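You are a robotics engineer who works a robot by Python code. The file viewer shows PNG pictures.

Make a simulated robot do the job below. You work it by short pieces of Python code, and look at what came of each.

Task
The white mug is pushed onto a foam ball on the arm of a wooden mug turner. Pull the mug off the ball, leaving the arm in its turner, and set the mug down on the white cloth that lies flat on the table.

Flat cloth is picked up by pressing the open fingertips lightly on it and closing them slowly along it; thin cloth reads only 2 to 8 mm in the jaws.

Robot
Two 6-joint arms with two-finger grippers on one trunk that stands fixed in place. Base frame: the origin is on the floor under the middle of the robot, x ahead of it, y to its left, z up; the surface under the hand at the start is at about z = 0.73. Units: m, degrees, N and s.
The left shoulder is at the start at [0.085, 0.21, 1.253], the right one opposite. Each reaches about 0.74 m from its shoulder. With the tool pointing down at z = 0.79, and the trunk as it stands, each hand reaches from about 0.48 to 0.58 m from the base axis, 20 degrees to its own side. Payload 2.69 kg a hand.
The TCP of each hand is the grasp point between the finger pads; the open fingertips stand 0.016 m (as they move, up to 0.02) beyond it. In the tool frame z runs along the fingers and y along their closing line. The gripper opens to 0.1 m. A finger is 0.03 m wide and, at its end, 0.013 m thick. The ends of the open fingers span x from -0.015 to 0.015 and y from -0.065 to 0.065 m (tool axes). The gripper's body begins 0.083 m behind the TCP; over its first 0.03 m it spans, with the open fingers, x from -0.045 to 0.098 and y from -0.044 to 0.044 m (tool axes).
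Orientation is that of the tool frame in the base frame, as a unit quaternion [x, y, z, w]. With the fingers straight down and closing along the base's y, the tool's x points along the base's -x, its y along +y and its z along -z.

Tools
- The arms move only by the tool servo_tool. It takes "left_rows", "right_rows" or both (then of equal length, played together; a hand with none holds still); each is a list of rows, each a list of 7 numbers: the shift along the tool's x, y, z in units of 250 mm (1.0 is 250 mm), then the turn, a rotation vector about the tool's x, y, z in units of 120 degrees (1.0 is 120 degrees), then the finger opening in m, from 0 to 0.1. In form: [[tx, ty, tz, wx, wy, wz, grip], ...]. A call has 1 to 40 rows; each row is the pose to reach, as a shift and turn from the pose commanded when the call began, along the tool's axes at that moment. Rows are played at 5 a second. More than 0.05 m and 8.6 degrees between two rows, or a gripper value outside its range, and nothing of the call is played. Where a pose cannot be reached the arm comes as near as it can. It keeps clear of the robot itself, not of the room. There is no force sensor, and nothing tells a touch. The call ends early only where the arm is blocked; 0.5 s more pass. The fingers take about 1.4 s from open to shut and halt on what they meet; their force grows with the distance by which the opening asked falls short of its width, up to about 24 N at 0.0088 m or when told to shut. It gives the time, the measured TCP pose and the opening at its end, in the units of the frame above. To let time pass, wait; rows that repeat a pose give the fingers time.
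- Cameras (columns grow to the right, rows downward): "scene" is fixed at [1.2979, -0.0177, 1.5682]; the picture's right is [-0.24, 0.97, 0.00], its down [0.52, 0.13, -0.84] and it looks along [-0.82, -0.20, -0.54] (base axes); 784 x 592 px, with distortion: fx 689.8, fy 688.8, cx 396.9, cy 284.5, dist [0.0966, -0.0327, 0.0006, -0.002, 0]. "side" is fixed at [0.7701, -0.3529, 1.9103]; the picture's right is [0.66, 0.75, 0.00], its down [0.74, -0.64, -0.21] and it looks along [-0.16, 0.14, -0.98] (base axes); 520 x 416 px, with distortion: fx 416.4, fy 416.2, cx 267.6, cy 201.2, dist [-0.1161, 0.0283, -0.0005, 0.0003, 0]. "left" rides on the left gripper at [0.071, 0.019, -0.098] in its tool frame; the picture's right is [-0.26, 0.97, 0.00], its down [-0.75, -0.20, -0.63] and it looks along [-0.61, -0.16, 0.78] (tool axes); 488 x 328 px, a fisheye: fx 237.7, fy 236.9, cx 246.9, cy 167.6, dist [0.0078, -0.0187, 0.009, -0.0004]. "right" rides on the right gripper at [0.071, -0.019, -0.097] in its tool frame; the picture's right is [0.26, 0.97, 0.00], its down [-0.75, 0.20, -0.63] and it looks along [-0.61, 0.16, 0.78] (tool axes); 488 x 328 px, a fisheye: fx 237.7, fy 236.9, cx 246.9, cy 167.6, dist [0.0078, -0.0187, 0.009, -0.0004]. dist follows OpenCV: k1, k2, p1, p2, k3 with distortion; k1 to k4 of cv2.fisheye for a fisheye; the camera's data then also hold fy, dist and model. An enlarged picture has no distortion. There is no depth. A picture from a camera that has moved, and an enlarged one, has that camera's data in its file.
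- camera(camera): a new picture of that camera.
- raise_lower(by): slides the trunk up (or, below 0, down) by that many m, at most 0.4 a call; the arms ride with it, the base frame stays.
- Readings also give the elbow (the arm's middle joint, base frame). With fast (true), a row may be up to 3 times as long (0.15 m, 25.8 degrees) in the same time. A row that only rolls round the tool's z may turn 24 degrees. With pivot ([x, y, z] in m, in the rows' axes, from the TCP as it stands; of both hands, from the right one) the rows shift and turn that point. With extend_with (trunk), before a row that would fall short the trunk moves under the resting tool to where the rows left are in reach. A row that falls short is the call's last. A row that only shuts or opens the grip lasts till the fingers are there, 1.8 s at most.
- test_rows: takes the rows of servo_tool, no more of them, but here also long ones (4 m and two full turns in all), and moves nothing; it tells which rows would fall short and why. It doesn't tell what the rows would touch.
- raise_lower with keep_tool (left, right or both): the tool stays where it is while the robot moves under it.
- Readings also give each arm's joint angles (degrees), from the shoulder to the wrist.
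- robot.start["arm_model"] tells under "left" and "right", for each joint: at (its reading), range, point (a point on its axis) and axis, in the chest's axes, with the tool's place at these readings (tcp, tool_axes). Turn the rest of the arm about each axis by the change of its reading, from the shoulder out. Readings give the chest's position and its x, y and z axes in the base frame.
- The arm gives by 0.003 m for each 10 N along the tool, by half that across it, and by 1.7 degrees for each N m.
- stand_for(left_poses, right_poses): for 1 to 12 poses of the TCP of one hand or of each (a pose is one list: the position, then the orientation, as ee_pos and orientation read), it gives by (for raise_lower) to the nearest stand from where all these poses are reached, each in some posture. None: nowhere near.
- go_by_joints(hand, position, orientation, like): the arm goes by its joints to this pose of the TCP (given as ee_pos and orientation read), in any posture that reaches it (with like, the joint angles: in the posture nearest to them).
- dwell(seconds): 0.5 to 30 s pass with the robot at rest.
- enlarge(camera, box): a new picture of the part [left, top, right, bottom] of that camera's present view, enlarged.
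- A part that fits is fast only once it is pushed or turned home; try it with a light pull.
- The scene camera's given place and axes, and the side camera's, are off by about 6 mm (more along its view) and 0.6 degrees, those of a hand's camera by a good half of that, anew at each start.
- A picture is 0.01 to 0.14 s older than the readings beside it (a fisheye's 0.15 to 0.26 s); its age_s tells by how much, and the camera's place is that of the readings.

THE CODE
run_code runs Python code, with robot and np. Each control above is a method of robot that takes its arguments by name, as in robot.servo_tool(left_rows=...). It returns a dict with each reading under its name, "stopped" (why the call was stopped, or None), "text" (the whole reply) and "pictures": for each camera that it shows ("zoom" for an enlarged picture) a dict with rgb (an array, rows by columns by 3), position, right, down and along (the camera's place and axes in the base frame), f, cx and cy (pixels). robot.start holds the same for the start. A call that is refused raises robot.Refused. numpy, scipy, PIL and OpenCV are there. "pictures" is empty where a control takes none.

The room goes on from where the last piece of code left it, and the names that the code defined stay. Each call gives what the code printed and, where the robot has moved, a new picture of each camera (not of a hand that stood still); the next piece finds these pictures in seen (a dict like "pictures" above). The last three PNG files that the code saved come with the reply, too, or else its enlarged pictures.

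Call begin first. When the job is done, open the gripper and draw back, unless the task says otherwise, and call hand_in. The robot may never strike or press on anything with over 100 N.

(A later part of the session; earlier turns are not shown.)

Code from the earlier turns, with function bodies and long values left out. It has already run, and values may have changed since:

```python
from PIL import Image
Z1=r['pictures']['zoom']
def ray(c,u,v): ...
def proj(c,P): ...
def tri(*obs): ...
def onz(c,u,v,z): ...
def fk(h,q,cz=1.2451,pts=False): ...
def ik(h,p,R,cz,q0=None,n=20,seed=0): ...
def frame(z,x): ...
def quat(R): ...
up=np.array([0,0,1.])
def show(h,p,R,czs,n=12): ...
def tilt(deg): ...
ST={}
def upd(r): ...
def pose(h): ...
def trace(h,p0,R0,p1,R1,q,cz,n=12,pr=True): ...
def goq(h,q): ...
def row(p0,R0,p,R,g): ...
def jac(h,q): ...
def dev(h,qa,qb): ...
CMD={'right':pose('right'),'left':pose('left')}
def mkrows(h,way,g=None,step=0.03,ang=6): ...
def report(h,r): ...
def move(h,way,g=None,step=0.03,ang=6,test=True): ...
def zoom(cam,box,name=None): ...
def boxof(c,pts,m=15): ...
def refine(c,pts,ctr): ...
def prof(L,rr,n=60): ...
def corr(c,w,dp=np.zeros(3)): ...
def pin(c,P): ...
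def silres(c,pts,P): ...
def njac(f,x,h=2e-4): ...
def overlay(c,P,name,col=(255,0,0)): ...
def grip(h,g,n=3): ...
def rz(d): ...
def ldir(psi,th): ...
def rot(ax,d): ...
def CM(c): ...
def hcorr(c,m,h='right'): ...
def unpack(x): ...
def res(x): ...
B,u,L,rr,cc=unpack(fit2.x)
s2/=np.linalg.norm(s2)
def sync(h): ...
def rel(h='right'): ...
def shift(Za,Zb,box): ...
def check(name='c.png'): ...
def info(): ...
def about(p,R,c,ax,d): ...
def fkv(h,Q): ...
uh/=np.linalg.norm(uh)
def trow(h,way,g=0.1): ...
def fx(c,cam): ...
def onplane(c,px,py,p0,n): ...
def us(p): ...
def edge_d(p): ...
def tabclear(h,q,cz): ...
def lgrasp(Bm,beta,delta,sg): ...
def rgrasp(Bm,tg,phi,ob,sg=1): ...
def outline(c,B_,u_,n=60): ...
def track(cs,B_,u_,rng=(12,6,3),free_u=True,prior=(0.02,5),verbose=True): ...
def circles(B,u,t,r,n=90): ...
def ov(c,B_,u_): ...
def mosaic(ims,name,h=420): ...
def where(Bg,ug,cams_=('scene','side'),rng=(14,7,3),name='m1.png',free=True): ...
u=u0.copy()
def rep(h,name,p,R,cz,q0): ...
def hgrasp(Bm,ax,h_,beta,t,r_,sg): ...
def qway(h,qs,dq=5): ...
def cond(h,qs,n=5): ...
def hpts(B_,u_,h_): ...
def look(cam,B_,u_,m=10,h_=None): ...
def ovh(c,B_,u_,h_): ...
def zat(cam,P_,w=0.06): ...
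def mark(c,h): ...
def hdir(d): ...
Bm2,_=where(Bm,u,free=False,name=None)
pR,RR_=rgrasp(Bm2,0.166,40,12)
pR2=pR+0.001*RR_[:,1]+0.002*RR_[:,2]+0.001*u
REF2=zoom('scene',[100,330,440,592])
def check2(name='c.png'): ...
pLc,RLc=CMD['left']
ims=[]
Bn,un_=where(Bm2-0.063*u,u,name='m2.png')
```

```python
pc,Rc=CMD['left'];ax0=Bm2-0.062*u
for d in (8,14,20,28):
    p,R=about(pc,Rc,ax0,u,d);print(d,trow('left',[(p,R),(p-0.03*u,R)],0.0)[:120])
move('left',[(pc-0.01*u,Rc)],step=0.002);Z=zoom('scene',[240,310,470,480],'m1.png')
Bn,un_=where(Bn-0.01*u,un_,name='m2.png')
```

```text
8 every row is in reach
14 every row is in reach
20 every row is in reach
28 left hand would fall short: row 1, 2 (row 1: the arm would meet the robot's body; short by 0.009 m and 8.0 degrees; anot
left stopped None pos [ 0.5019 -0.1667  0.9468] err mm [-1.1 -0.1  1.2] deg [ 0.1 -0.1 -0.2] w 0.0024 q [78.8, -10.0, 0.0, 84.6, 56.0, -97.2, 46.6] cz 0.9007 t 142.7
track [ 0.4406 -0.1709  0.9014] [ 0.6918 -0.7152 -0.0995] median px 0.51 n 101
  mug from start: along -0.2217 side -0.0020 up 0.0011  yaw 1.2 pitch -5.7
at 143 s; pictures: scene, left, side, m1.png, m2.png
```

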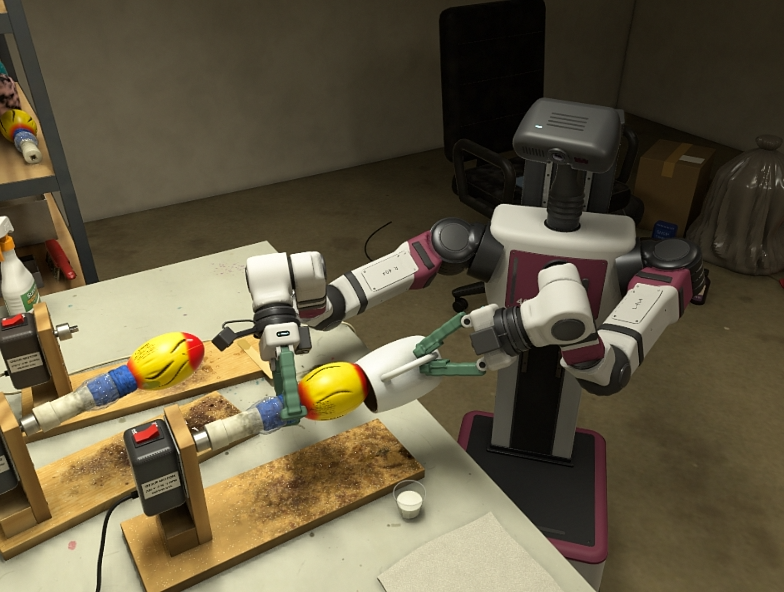

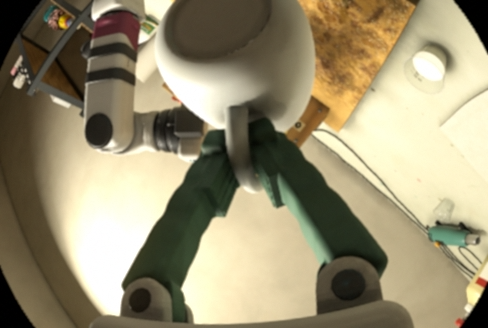

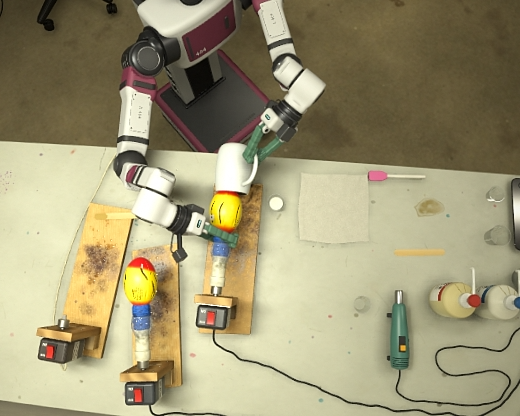

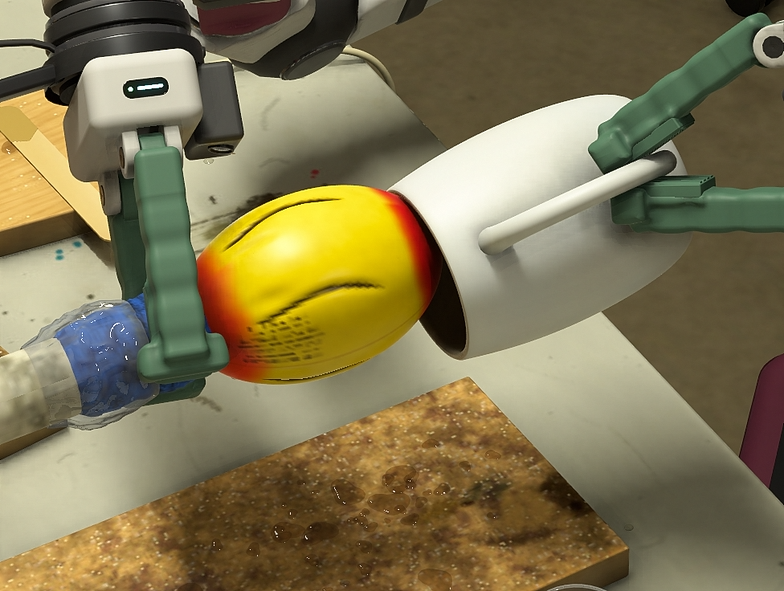

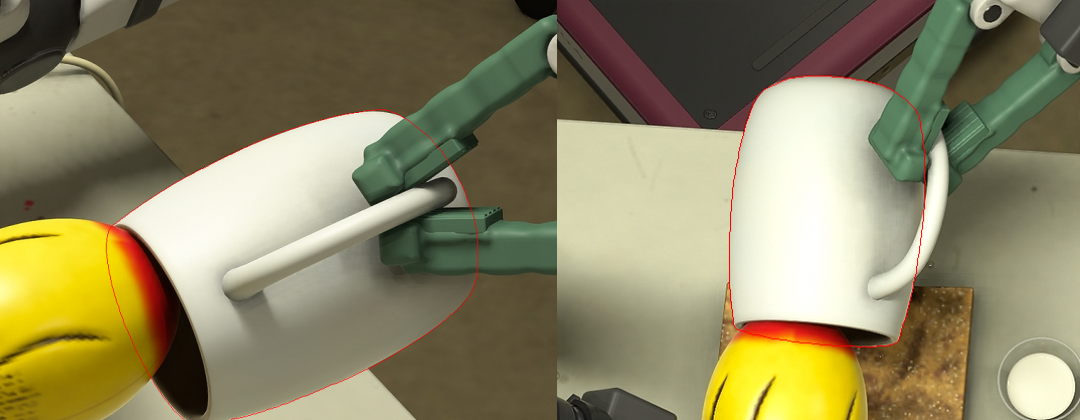

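```python
pc,Rc=CMD['left'];ax0=Bm2-0.072*u
move('left',[about(pc,Rc,ax0,u,d) for d in np.linspace(2,19,9)]);ims=[zoom('scene',[240,300,480,480])['rgb']]
pc,Rc=CMD['left']
move('left',[(pc-0.012*u,Rc)],step=0.0015);ims.append(zoom('scene',[240,300,480,480])['rgb'])
mosaic(ims,'m1.png',480)
Bn,un_=where(Bn-0.012*u,un_,rng=(25,12,6,3),name='m2.png')
```

```text
left stopped None pos [ 0.4904 -0.1787  0.9626] err mm [-0.4 -0.1  1.5] deg [-0.1 -0.   0. ] w 0.0024 q [86.9, -15.0, 0.0, 82.4, 42.6, -105.7, 38.2] cz 0.9007 t 145.1
left stopped None pos [ 0.482  -0.1697  0.9617] err mm [-0.7  0.2  0.2] deg [0.  0.1 0.3] w 0.0 q [85.4, -15.2, 0.0, 86.6, 42.8, -108.5, 39.8] cz 0.9007 t 146.9
track [ 0.4291 -0.1667  0.8992] [ 0.6932 -0.7115 -0.1147] median px 0.95 n 44
  mug from start: along -0.2326 side -0.0075 up -0.0010  yaw 1.4 pitch -6.6
at 147 s; pictures: scene, left, side, m1.png, m2.png
```

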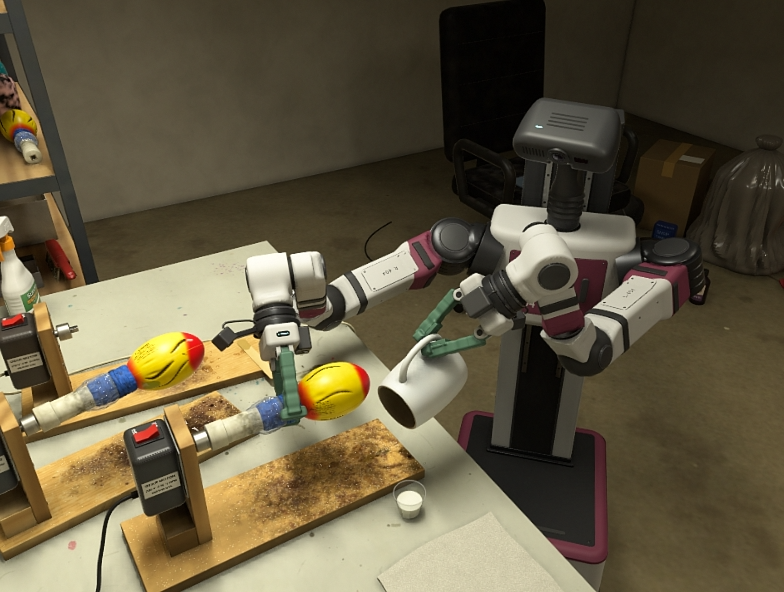

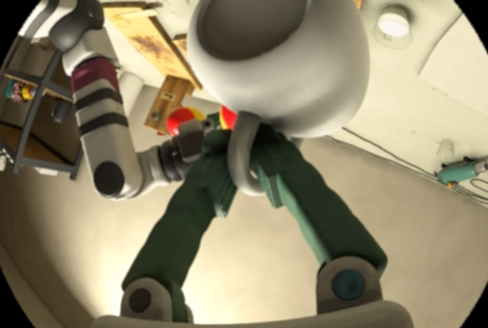

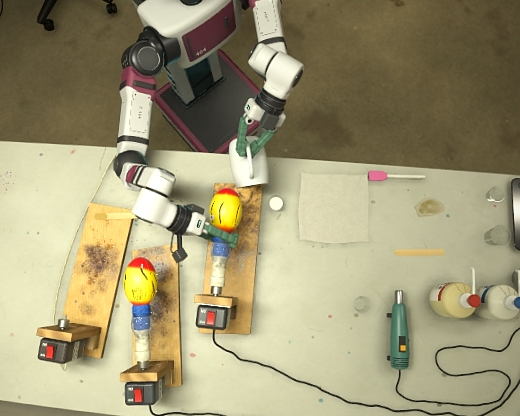

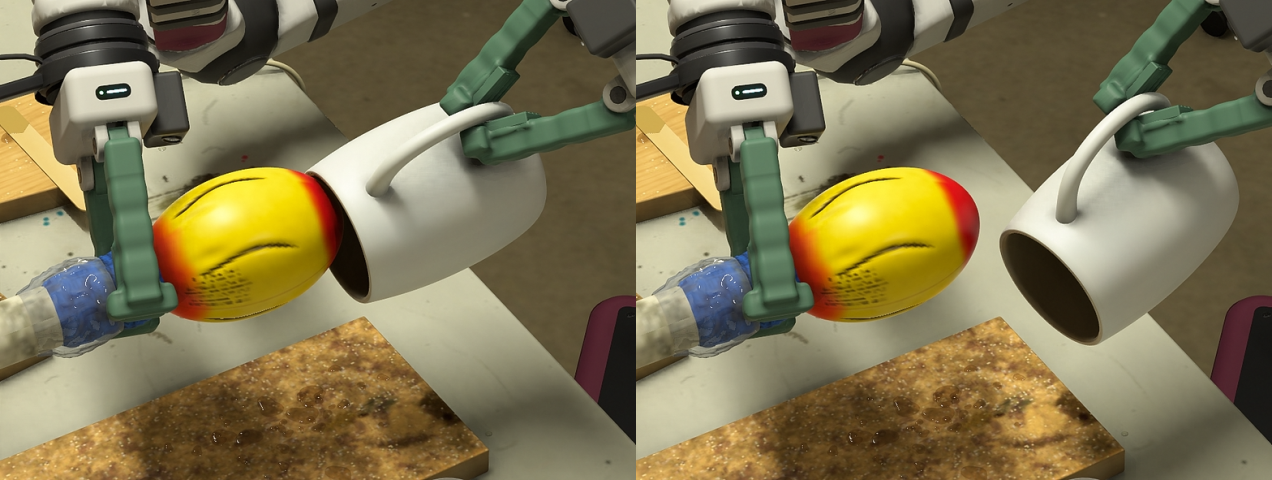

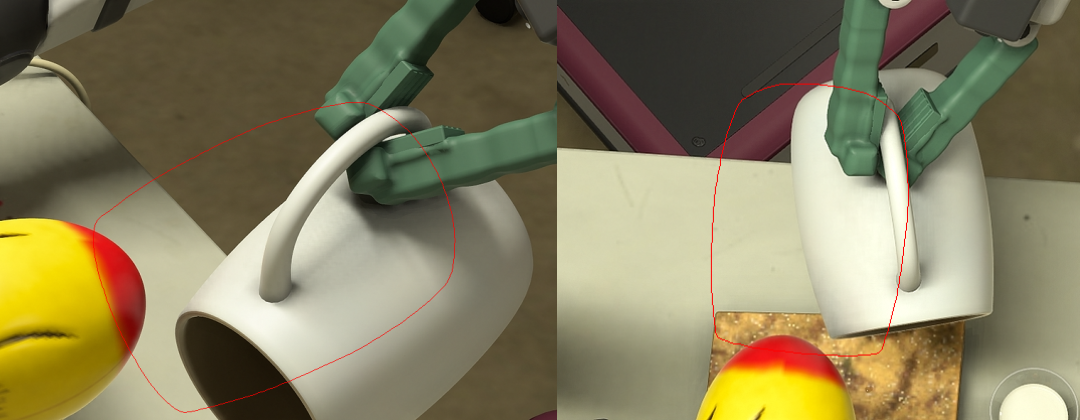

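```python
sync('right');pc,Rc=CMD['right'];axp=pc.copy()
def sweep(d):
    pc,Rc=CMD['right'];n=max(1,int(abs(d)/4));return move('right',[about(pc,Rc,axp,u,x) for x in np.linspace(0,d,n+1)[1:]])
for d in (12,-16): 
    p,R=about(pc,Rc,axp,u,d);print(d,trow('right',[(p,R)],0.02)[:100])
sweep(12);mosaic([zoom('scene',[130,280,400,480])['rgb'],zoom('side',[90,170,290,320])['rgb']],'m1.png',500)
grip('right',0.06);sweep(-28);grip('right',0.02,n=4);sweep(28)
```

```text
12 every row is in reach
-16 every row is in reach
right stopped None pos [ 0.6014 -0.3519  0.8935] err mm [ 0.6 -0.2  0.2] deg [-0.  -0.2 -0.2] w 0.0383 q [43.4, 61.1, 0.0, 96.2, 78.9, -71.5, -99.6] cz 0.9007 t 147.9
right stopped None pos [ 0.6012 -0.3528  0.8919] err mm [ 0.4 -1.1 -1.4] deg [-0.2  0.1 -0. ] w 0.0599 q [43.3, 61.2, 0.0, 96.0, 79.1, -71.4, -99.8] cz 0.9007 t 149.2
right stopped None pos [ 0.6011 -0.3514  0.8913] err mm [ 0.3  0.3 -2. ] deg [ 0.   0.1 -0.4] w 0.0599 q [65.9, 47.0, 0.0, 79.1, 57.6, -110.6, -108.9] cz 0.9015 t 151.0
right stopped None pos [ 0.6007 -0.3519  0.8915] err mm [-0.1 -0.2 -1.8] deg [ 0.2 -0.3 -0.3] w 0.038 q [65.5, 47.3, 0.0, 79.7, 57.9, -110.1, -108.7] cz 0.9015 t 152.7
right stopped None pos [ 0.6036 -0.3519  0.8925] err mm [ 2.8 -0.2 -0.8] deg [ 0.  -0.3 -0.1] w 0.038 q [43.5, 61.1, 0.0, 95.9, 79.0, -71.4, -99.8] cz 0.9015 t 154.6
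at 155 s; pictures: scene, right, side, m1.png
```

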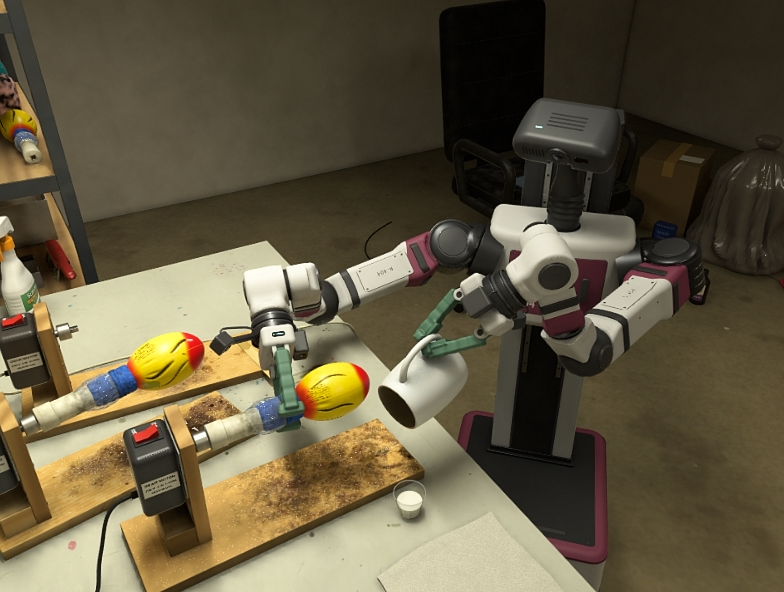

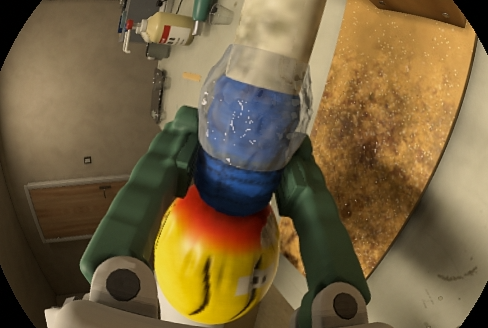

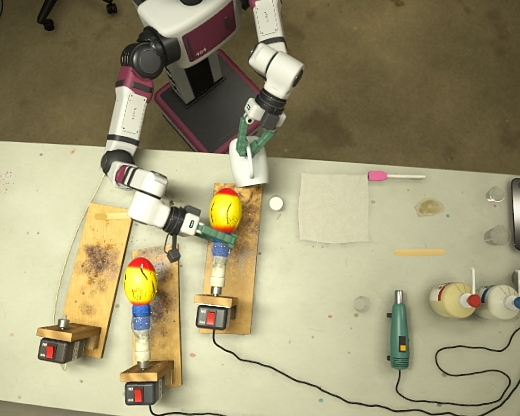

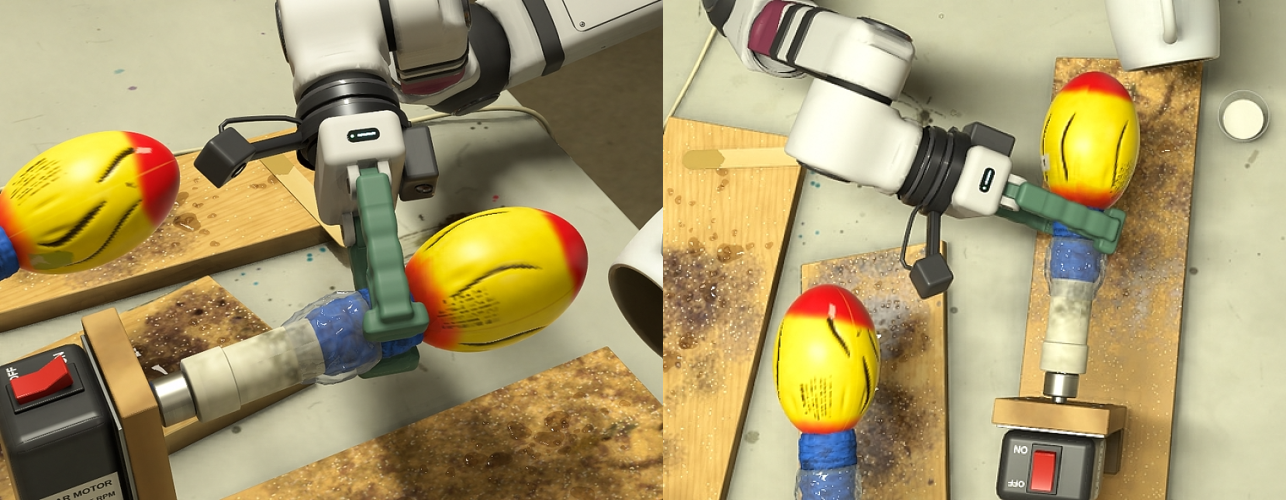

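```python
for k in range(2):
    grip('right',0.06);sweep(-28);grip('right',0.02,n=4);sweep(28)
grip('right',0.06)
_,Rn=rgrasp(Bm2,0.166,46,22);pn=axp+0.002*u-0.001*up
move('right',[(pn,Rn)],ang=4);grip('right',0.02,n=4)
print(trow('right',[(pn+d*uh,Rn) for d in(0.03,0.05,0.07,0.08,0.09)],0.02)[:150])
move('right',[(pn+0.04*uh+0.002*s2,Rn)],step=0.003)
mosaic([zoom('scene',[60,280,420,560])['rgb'],zoom('side',[90,170,320,380])['rgb']],'m1.png',500)
```

```text
right stopped None pos [ 0.6016 -0.3534  0.8928] err mm [ 0.8 -1.7 -0.5] deg [-0.1 -0.  -0.1] w 0.06 q [43.4, 61.2, 0.0, 96.0, 79.1, -71.3, -99.8] cz 0.9015 t 155.7
right stopped None pos [ 0.6015 -0.3534  0.8908] err mm [ 0.7 -1.7 -2.5] deg [-0.2 -0.2 -0.3] w 0.06 q [65.7, 47.1, 0.0, 79.5, 57.5, -110.2, -109.1] cz 0.9015 t 157.6
right stopped None pos [ 0.6028 -0.3525  0.8928] err mm [ 2.  -0.8 -0.5] deg [-0.  -0.2 -0.3] w 0.039 q [65.8, 47.1, 0.0, 79.3, 57.6, -110.3, -109.1] cz 0.9015 t 159.1
right stopped None pos [ 0.6033 -0.3523  0.892 ] err mm [ 2.5 -0.6 -1.3] deg [ 0.  -0.1 -0.1] w 0.039 q [43.6, 61.2, 0.0, 95.9, 79.1, -71.3, -99.8] cz 0.9014 t 160.9
right stopped None pos [ 0.6019 -0.3518  0.8926] err mm [ 1.1 -0.1 -0.7] deg [-0.5 -0.1 -0.1] w 0.0608 q [43.4, 61.1, 0.0, 96.2, 78.7, -71.4, -99.8] cz 0.9015 t 162.0
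right stopped None pos [ 0.6017 -0.3531  0.8932] err mm [ 0.9 -1.4 -0.1] deg [-0.1 -0.  -0.2] w 0.0608 q [66.0, 47.0, 0.0, 79.1, 57.4, -110.7, -109.3] cz 0.9015 t 163.9
right stopped None pos [ 0.6018 -0.353   0.8939] err mm [ 1.  -1.3  0.6] deg [-0.3  0.1 -0.3] w 0.0384 q [65.9, 47.0, 0.0, 79.4, 57.4, -110.8, -109.0] cz 0.9015 t 165.6
right stopped None pos [ 0.6014 -0.3522  0.8939] err mm [ 0.6 -0.5  0.6] deg [-0.  -0.1  0. ] w 0.0384 q [43.6, 61.0, 0.0, 95.9, 78.9, -71.5, -99.7] cz 0.9015 t 167.4
right stopped None pos [ 0.6024 -0.3526  0.8927] err mm [ 1.6 -0.9 -0.6] deg [-0.  -0.1 -0.1] w 0.0598 q [43.5, 61.1, 0.0, 95.7, 79.1, -71.4, -99.9] cz 0.9015 t 168.5
right stopped None pos [ 0.6032 -0.3538  0.8912] err mm [ 1.  -0.6 -1. ] deg [ 0.2 -0.1 -0. ] w 0.0598 q [53.9, 50.1, 0.0, 96.8, 55.4, -97.4, -98.2] cz 0.9015 t 170.2
right stopped None pos [ 0.6023 -0.3525  0.8927] err mm [0.1 0.7 0.5] deg [-0.4 -0.2 -0.1] w 0.0387 q [54.1, 49.9, 0.0, 96.9, 54.9, -97.6, -98.4] cz 0.9015 t 171.9
every row is in reach
right stopped None pos [ 0.63   -0.3817  0.8911] err mm [-0.8 -0.6 -1.1] deg [-0.5 -0.2 -0.2] w 0.0387 q [58.9, 49.0, 0.0, 83.0, 52.9, -94.0, -108.0] cz 0.9017 t 175.0
at 175 s; pictures: scene, right, side, m1.png
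```

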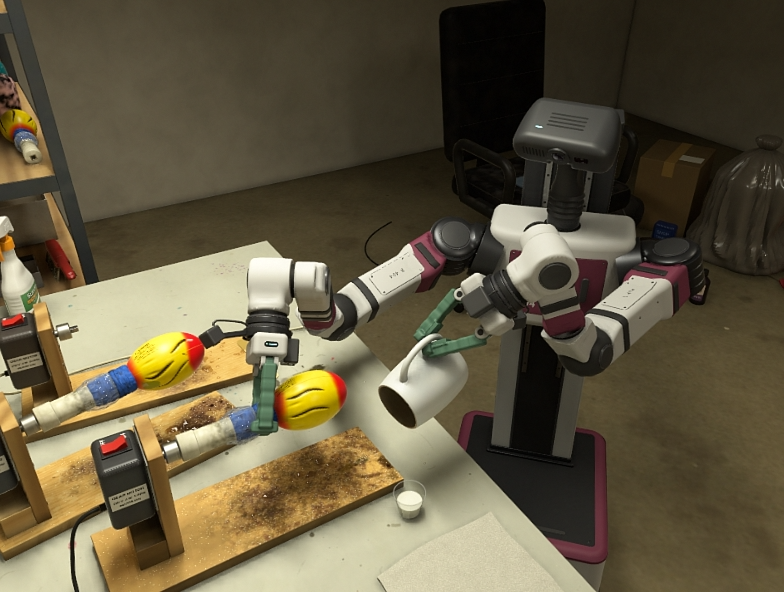

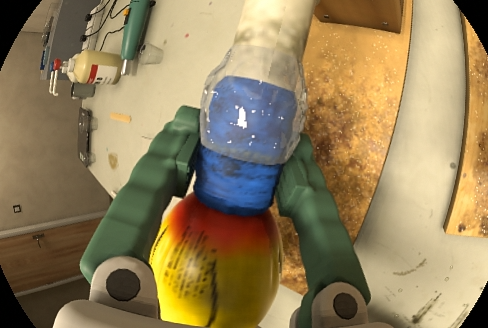

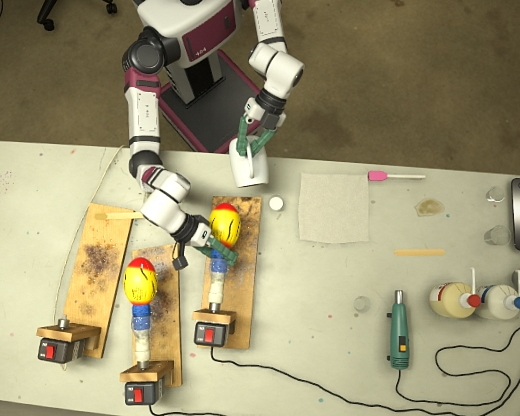

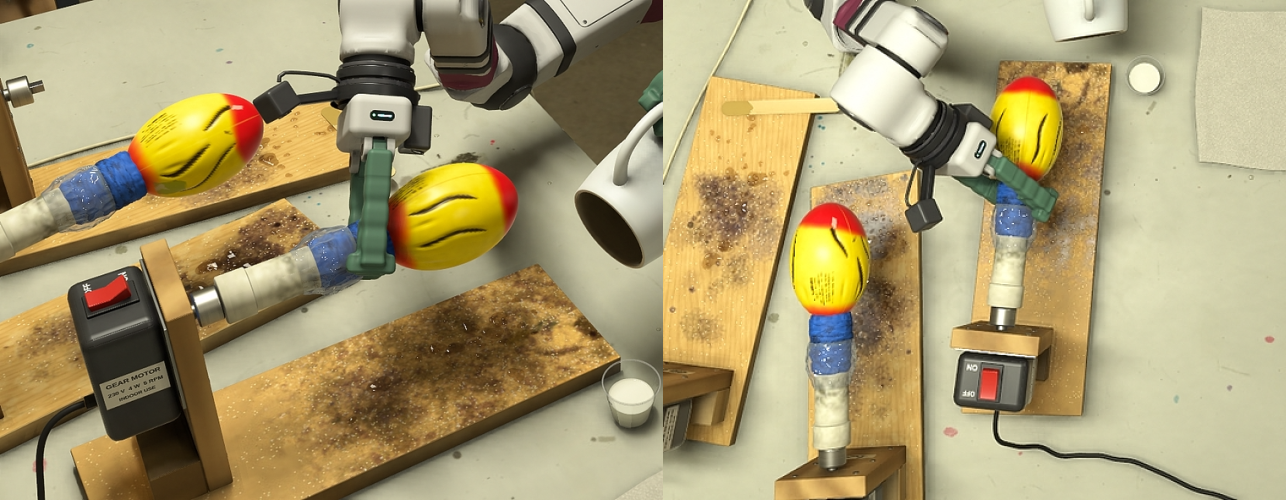

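```python
for d in(0.09,0.10,0.11,0.12): print(d,trow('right',[(pn+d*uh+0.05*d*s2,Rn)],0.02)[:100], np.round(ik('right',pn+d*uh+0.05*d*s2,Rn,0.9017,q0=ST['right_joint angles'])[0][1]))
move('right',[(pn+0.095*uh+0.006*s2,Rn)],step=0.003)
mosaic([zoom('scene',[30,280,400,580])['rgb'],zoom('side',[90,190,320,400])['rgb']],'m1.png',500)
```

```text
0.09 every row is in reach [  70.   47.    0.   57.   49.  -87. -123.]
0.1 every row is in reach [  73.   47.    0.   50.   48.  -85. -127.]
0.11 every row is in reach [  78.   46.    0.   39.   47.  -82. -133.]
0.12 every row is in reach [  87.   45.    0.   21.   44.  -76. -141.]
right stopped None pos [ 0.6707 -0.4192  0.893 ] err mm [-0.4 -0.4  0.8] deg [-0.4  0.  -0.2] w 0.0387 q [71.4, 46.7, 0.0, 54.2, 48.4, -86.5, -125.1] cz 0.9016 t 179.1
at 179 s; pictures: scene, right, side, m1.png
```

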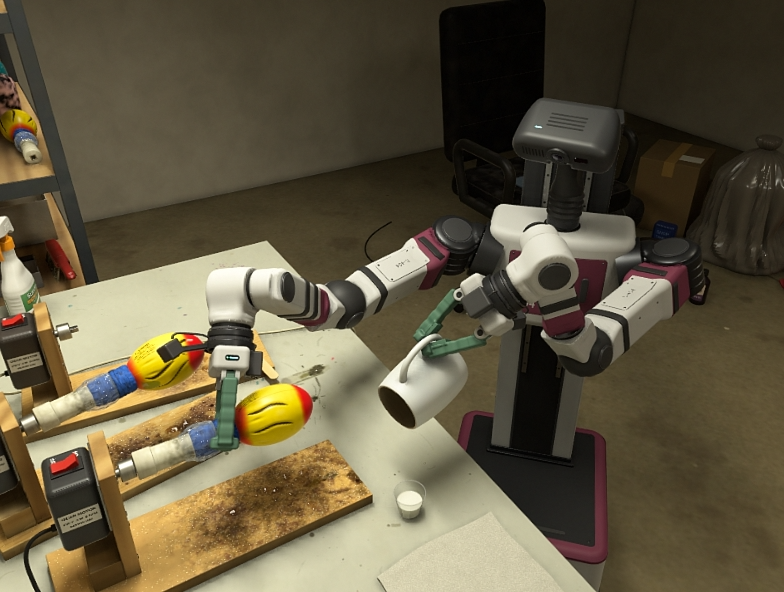

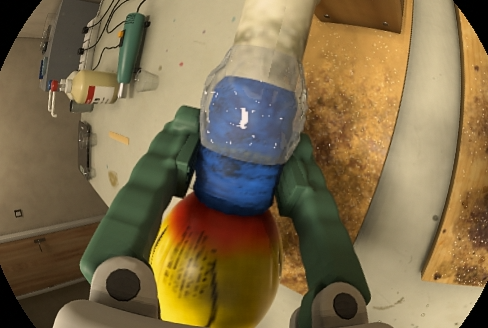

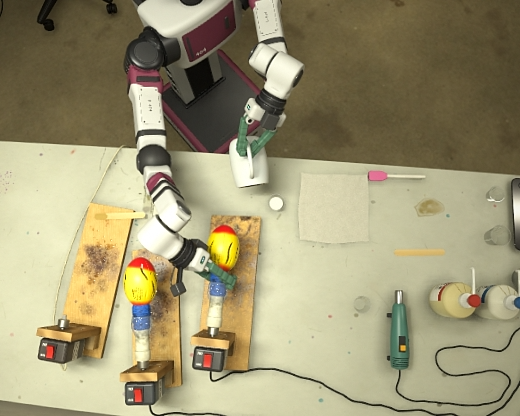

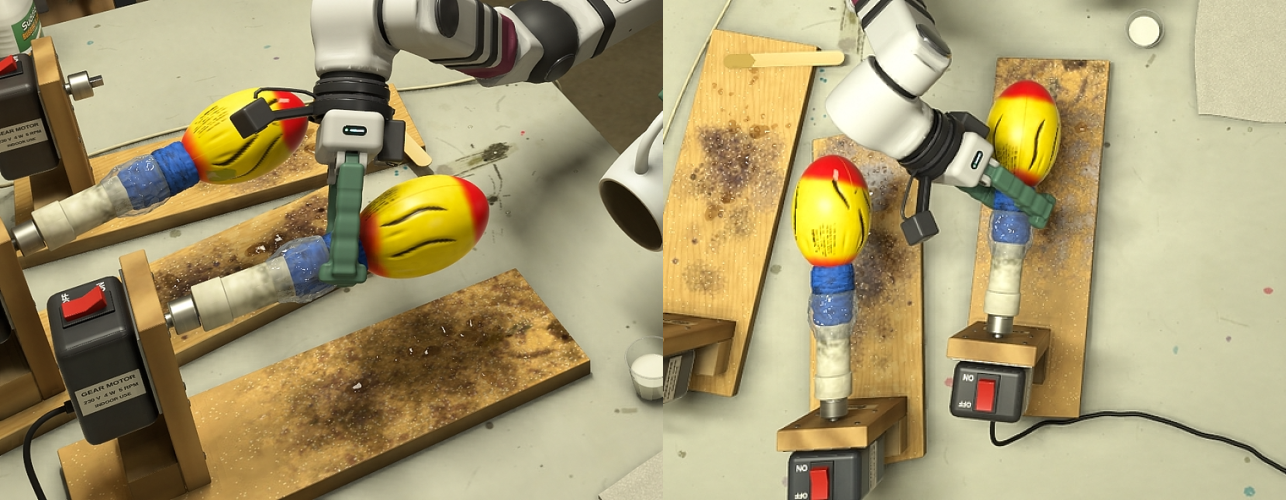

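```python
grip('right',0.1,n=4);sync('right');pc,Rc=CMD['right']
pb=pc-0.086*u-0.004*Rc[:,2]
move('right',[(pc-0.05*Rc[:,2]-0.02*u,Rc),(pb-0.06*Rc[:,2],Rc),(pb,Rc)],step=0.01);upd(robot.dwell(seconds=0.5))
mosaic([mark(zat(k,pb,0.08),'right') for k in('scene','side')],'m1.png',500)
```

```text
right stopped None pos [ 0.6709 -0.4195  0.8928] err mm [-0.2 -0.7  0.6] deg [-0.1 -0.1  0. ] w 0.1 q [71.4, 46.8, 0.0, 54.3, 48.6, -86.6, -125.0] cz 0.9012 t 181.1
right stopped None pos [ 0.6105 -0.3573  0.898 ] err mm [ 0.9 -0.1 -0.5] deg [0. 0. 0.] w 0.1 q [56.3, 49.3, 0.0, 93.4, 54.2, -97.8, -100.4] cz 0.9012 t 186.0
at 186 s; pictures: scene, right, side, m1.png
```

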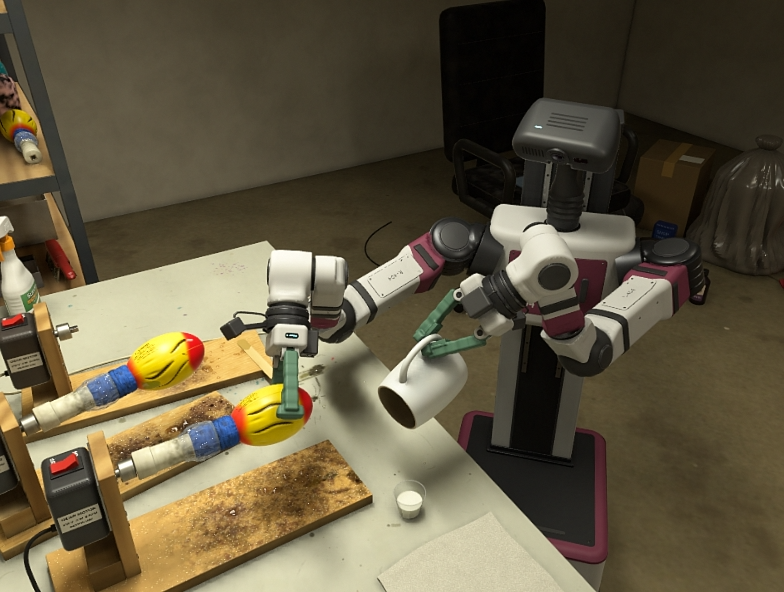

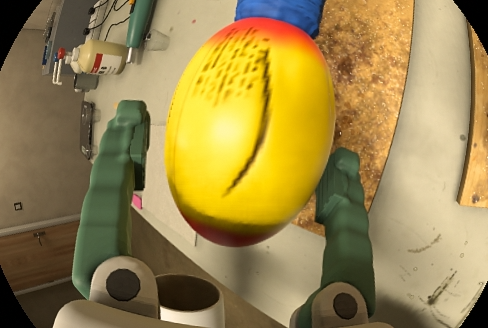

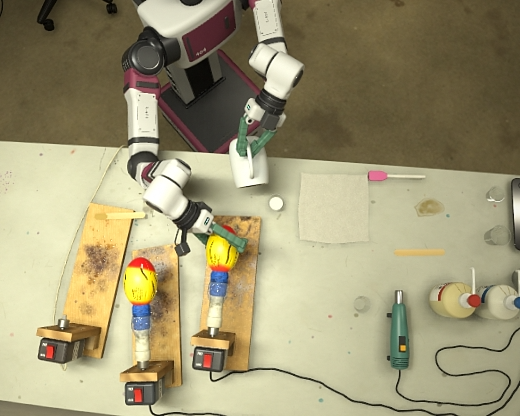

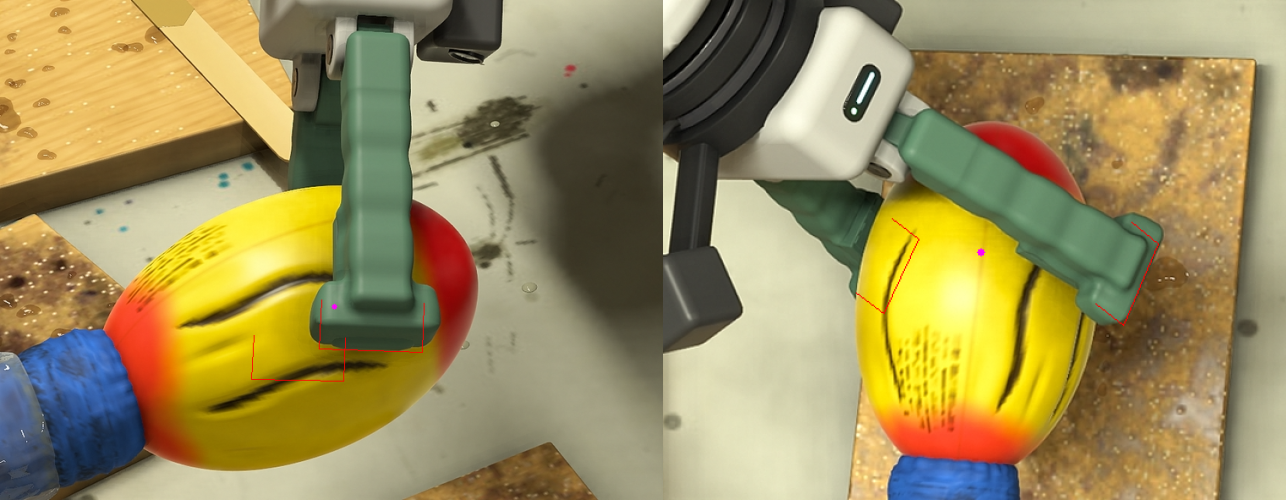

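```python
sync('right');pc,Rc=CMD['right'];move('right',[(pc+0.002*Rc[:,1],Rc)]);grip('right',0.06,n=4);pc,Rc=CMD['right']
move('right',[(pc+0.05*uh+0.002*s2,Rc)],step=0.003)
def check0(name='c.png'):
    Z=zoom('scene',[0,320,360,592],name)
    print('  px shift from start (0.65mm each): motor',shift(Z1,Z,(20,445,125,510)),'board front',shift(Z1,Z,(660,380,745,450)),'pipe',shift(Z1,Z,(165,315,260,385)),'ball2',shift(Z1,Z,(80,150,200,240)))
    return Z
Z=check0();mosaic([Z1['rgb'],Z['rgb']],'m1.png',500)
```

```text
right stopped None pos [ 0.6095 -0.3574  0.8962] err mm [ 0.2  0.7 -0.5] deg [0. 0. 0.] w 0.1 q [55.8, 49.6, 0.0, 93.8, 54.5, -97.6, -100.2] cz 0.9012 t 187.0
right stopped None pos [ 0.6096 -0.3583  0.8969] err mm [ 0.3 -0.2  0.2] deg [0. 0. 0.] w 0.0726 q [55.9, 49.7, 0.0, 93.6, 54.6, -97.5, -100.2] cz 0.9012 t 188.8
right stopped None pos [ 0.6435 -0.3927  0.8968] err mm [-1.3  0.8  0.1] deg [-0.  -0.1 -0. ] w 0.0726 q [62.9, 48.4, 0.0, 74.9, 51.8, -92.7, -112.7] cz 0.9006 t 192.7
  px shift from start (0.65mm each): motor (10, -4, 0.96) board front (5, -7, 0.81) pipe (8, -4, 0.97) ball2 (0, 0, 1.0)
at 193 s; pictures: scene, right, side, c.png, m1.png
```

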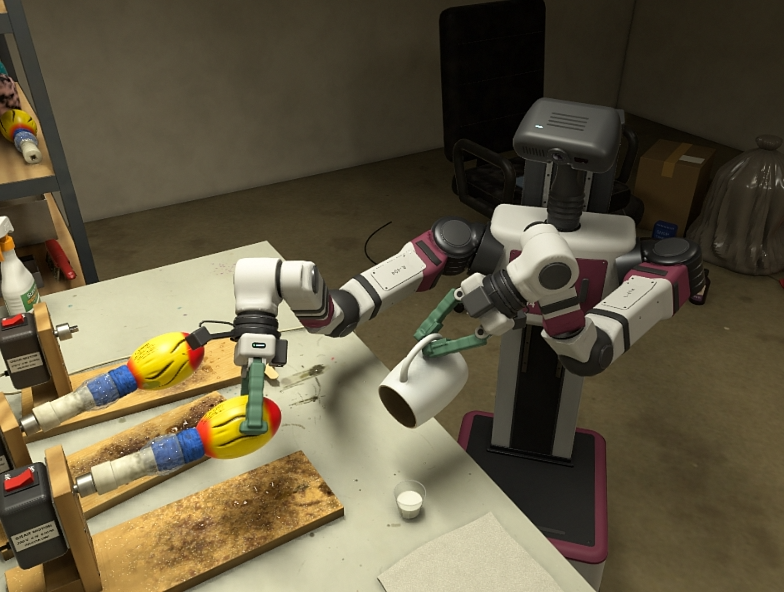

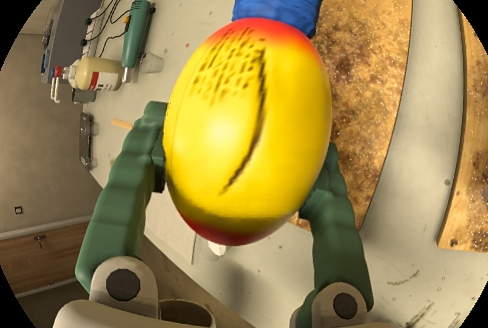

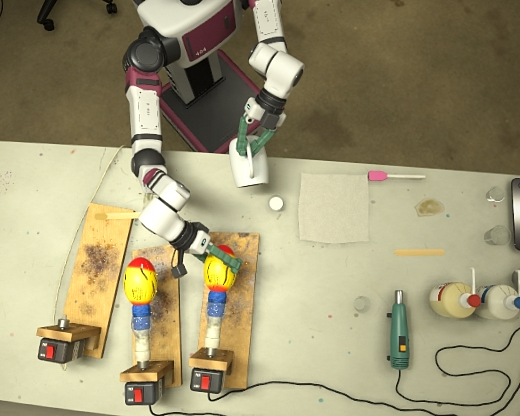

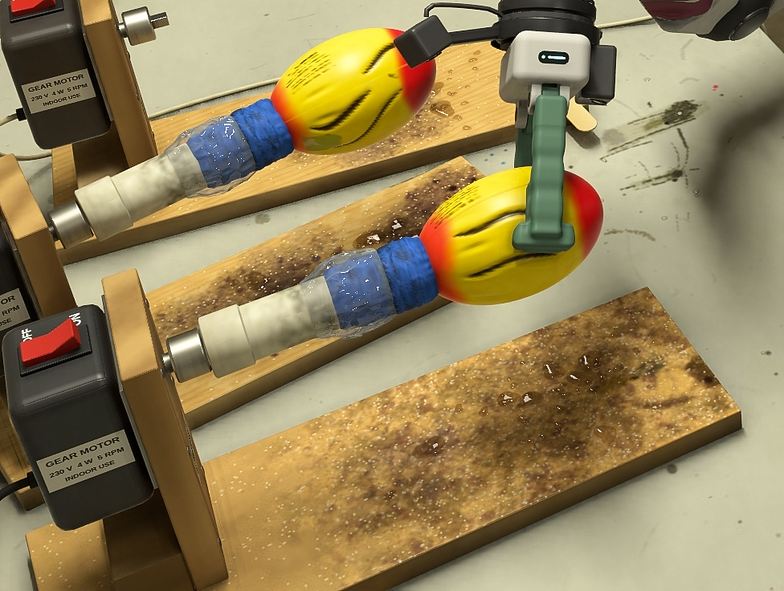

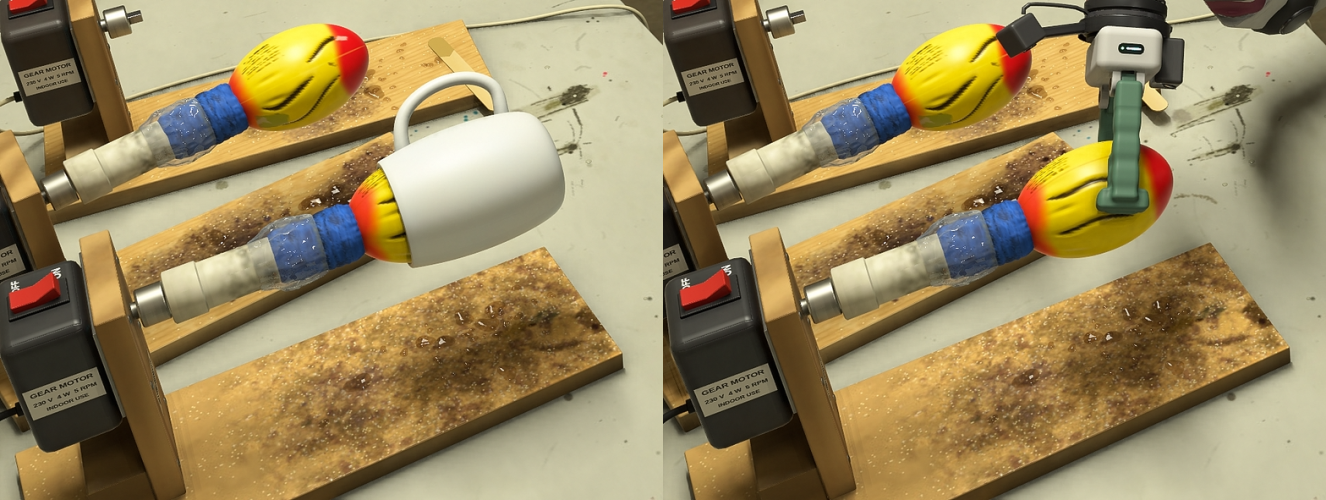

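```python
pc,Rc=CMD['right'];move('right',[(pc+0.0055*uh+0.001*s2,Rc)],step=0.002)
grip('right',0.1,n=4);sync('right');pc,Rc=CMD['right']
move('right',[(pc-0.07*Rc[:,2],Rc),(pc-0.08*Rc[:,2]-0.04*uh+0.05*up,Rc)],step=0.015);check0(None)
cS=fx(zoom('scene',[360,310,490,440]),'scene');cT=fx(zoom('side',[205,110,300,200]),'side')
Image.fromarray(cS['rgb']).save('m1.png');Image.fromarray(cT['rgb']).save('m2.png')
```

```text
right stopped None pos [ 0.6464 -0.394   0.8971] err mm [-2.8  2.8  0.4] deg [-0.1 -0.  -0.2] w 0.0726 q [64.1, 48.0, 0.0, 72.0, 51.2, -92.0, -114.4] cz 0.9006 t 193.6
right stopped None pos [ 0.6488 -0.3968  0.8961] err mm [-0.4  0.  -0.6] deg [-0.1 -0.  -0.2] w 0.1001 q [64.3, 48.0, 0.0, 71.5, 51.1, -91.8, -114.8] cz 0.9012 t 195.1
right stopped None pos [ 0.5656 -0.3824  0.9994] err mm [ 1.  -0.8 -1. ] deg [0. 0. 0.] w 0.1001 q [69.2, 59.9, 0.0, 89.8, 65.5, -107.7, -98.3] cz 0.9012 t 197.6
  px shift from start (0.65mm each): motor (-4, 2, 0.93) board front (-3, -1, 0.7) pipe (-4, 1, 0.98) ball2 (0, 0, 1.0)
at 198 s; pictures: scene, right, side, m1.png, m2.png
```

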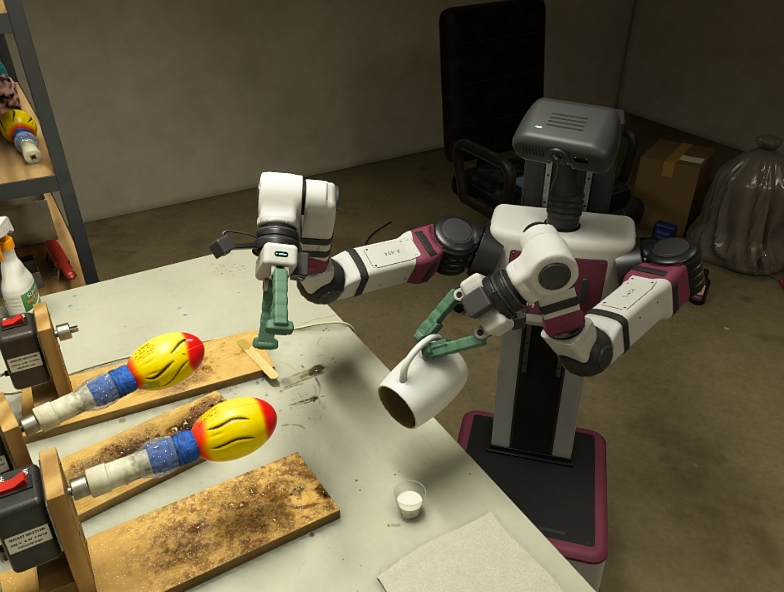

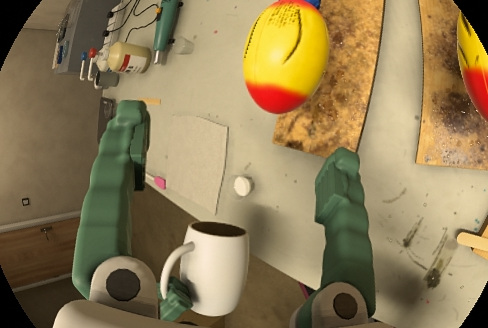

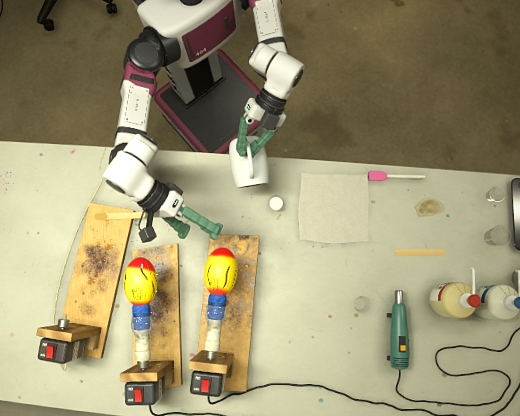

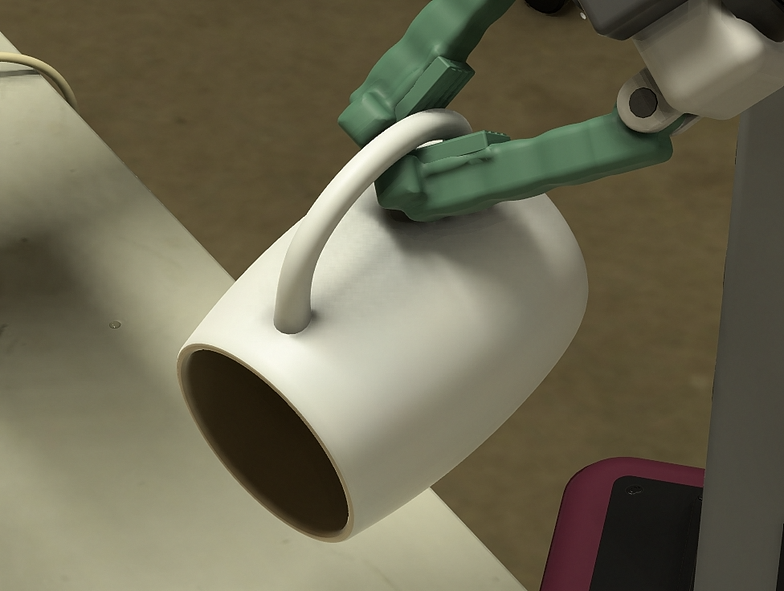

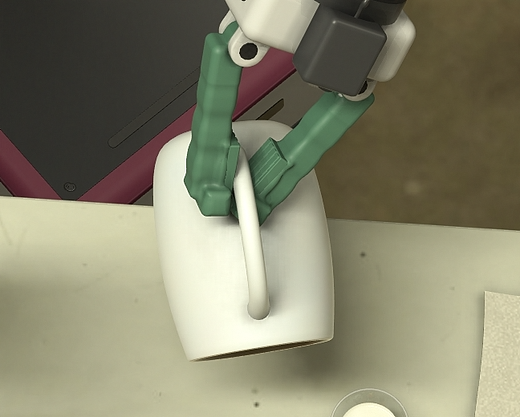

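```python
rimc,e1=tri((cS,265,443),(cT,262,349));root,e2=tri((cS,293,322),(cT,259,309));print(rimc,e1,root,e2)
ug=np.array([0.72,-0.5,-0.42]);ug/=np.linalg.norm(ug)
Bn,un_=track([cS,cT],rimc-L*ug,ug,rng=(40,25,12,6,3),prior=(0.02,15))
hn=root-Bn;print('root t,r',hn@un_,np.linalg.norm(hn-un_*(hn@un_)));hn-=un_*(hn@un_);hn/=np.linalg.norm(hn)
mosaic([ovh(cS,Bn,un_,hn),ovh(cT,Bn,un_,hn)],'m1.png',520)
upd(robot.dwell(seconds=0.5));pl,Rl=pose('left');d=pl-Bn;nn=np.cross(un_,hn)
print('TCP in mug t,r,n',d@un_,d@hn,d@nn,'tool axes in mug',np.stack([un_,hn,nn])@Rl,'gravity in mug',np.stack([un_,hn,nn])@-up)
```

```text
[ 0.5429 -0.2039  0.8785] [0.0002, 0.0002] [ 0.535  -0.197   0.9241] [0.0004, 0.0004]
track [ 0.4401 -0.1412  0.9051] [ 0.8275 -0.5139 -0.2264] median px 0.46 n 108
root t,r 0.10287992400571386 0.043486368739104934
TCP in mug t,r,n 0.0378037012413806 0.06745905249309449 0.0064987088816497295 tool axes in mug [[-0.6486  0.3177  0.6916]
 [-0.7509 -0.4152 -0.5136]
 [ 0.124  -0.8525  0.5079]] gravity in mug [ 0.2264 -0.9721 -0.0606]
at 198 s; pictures: scene, side, m1.png
```

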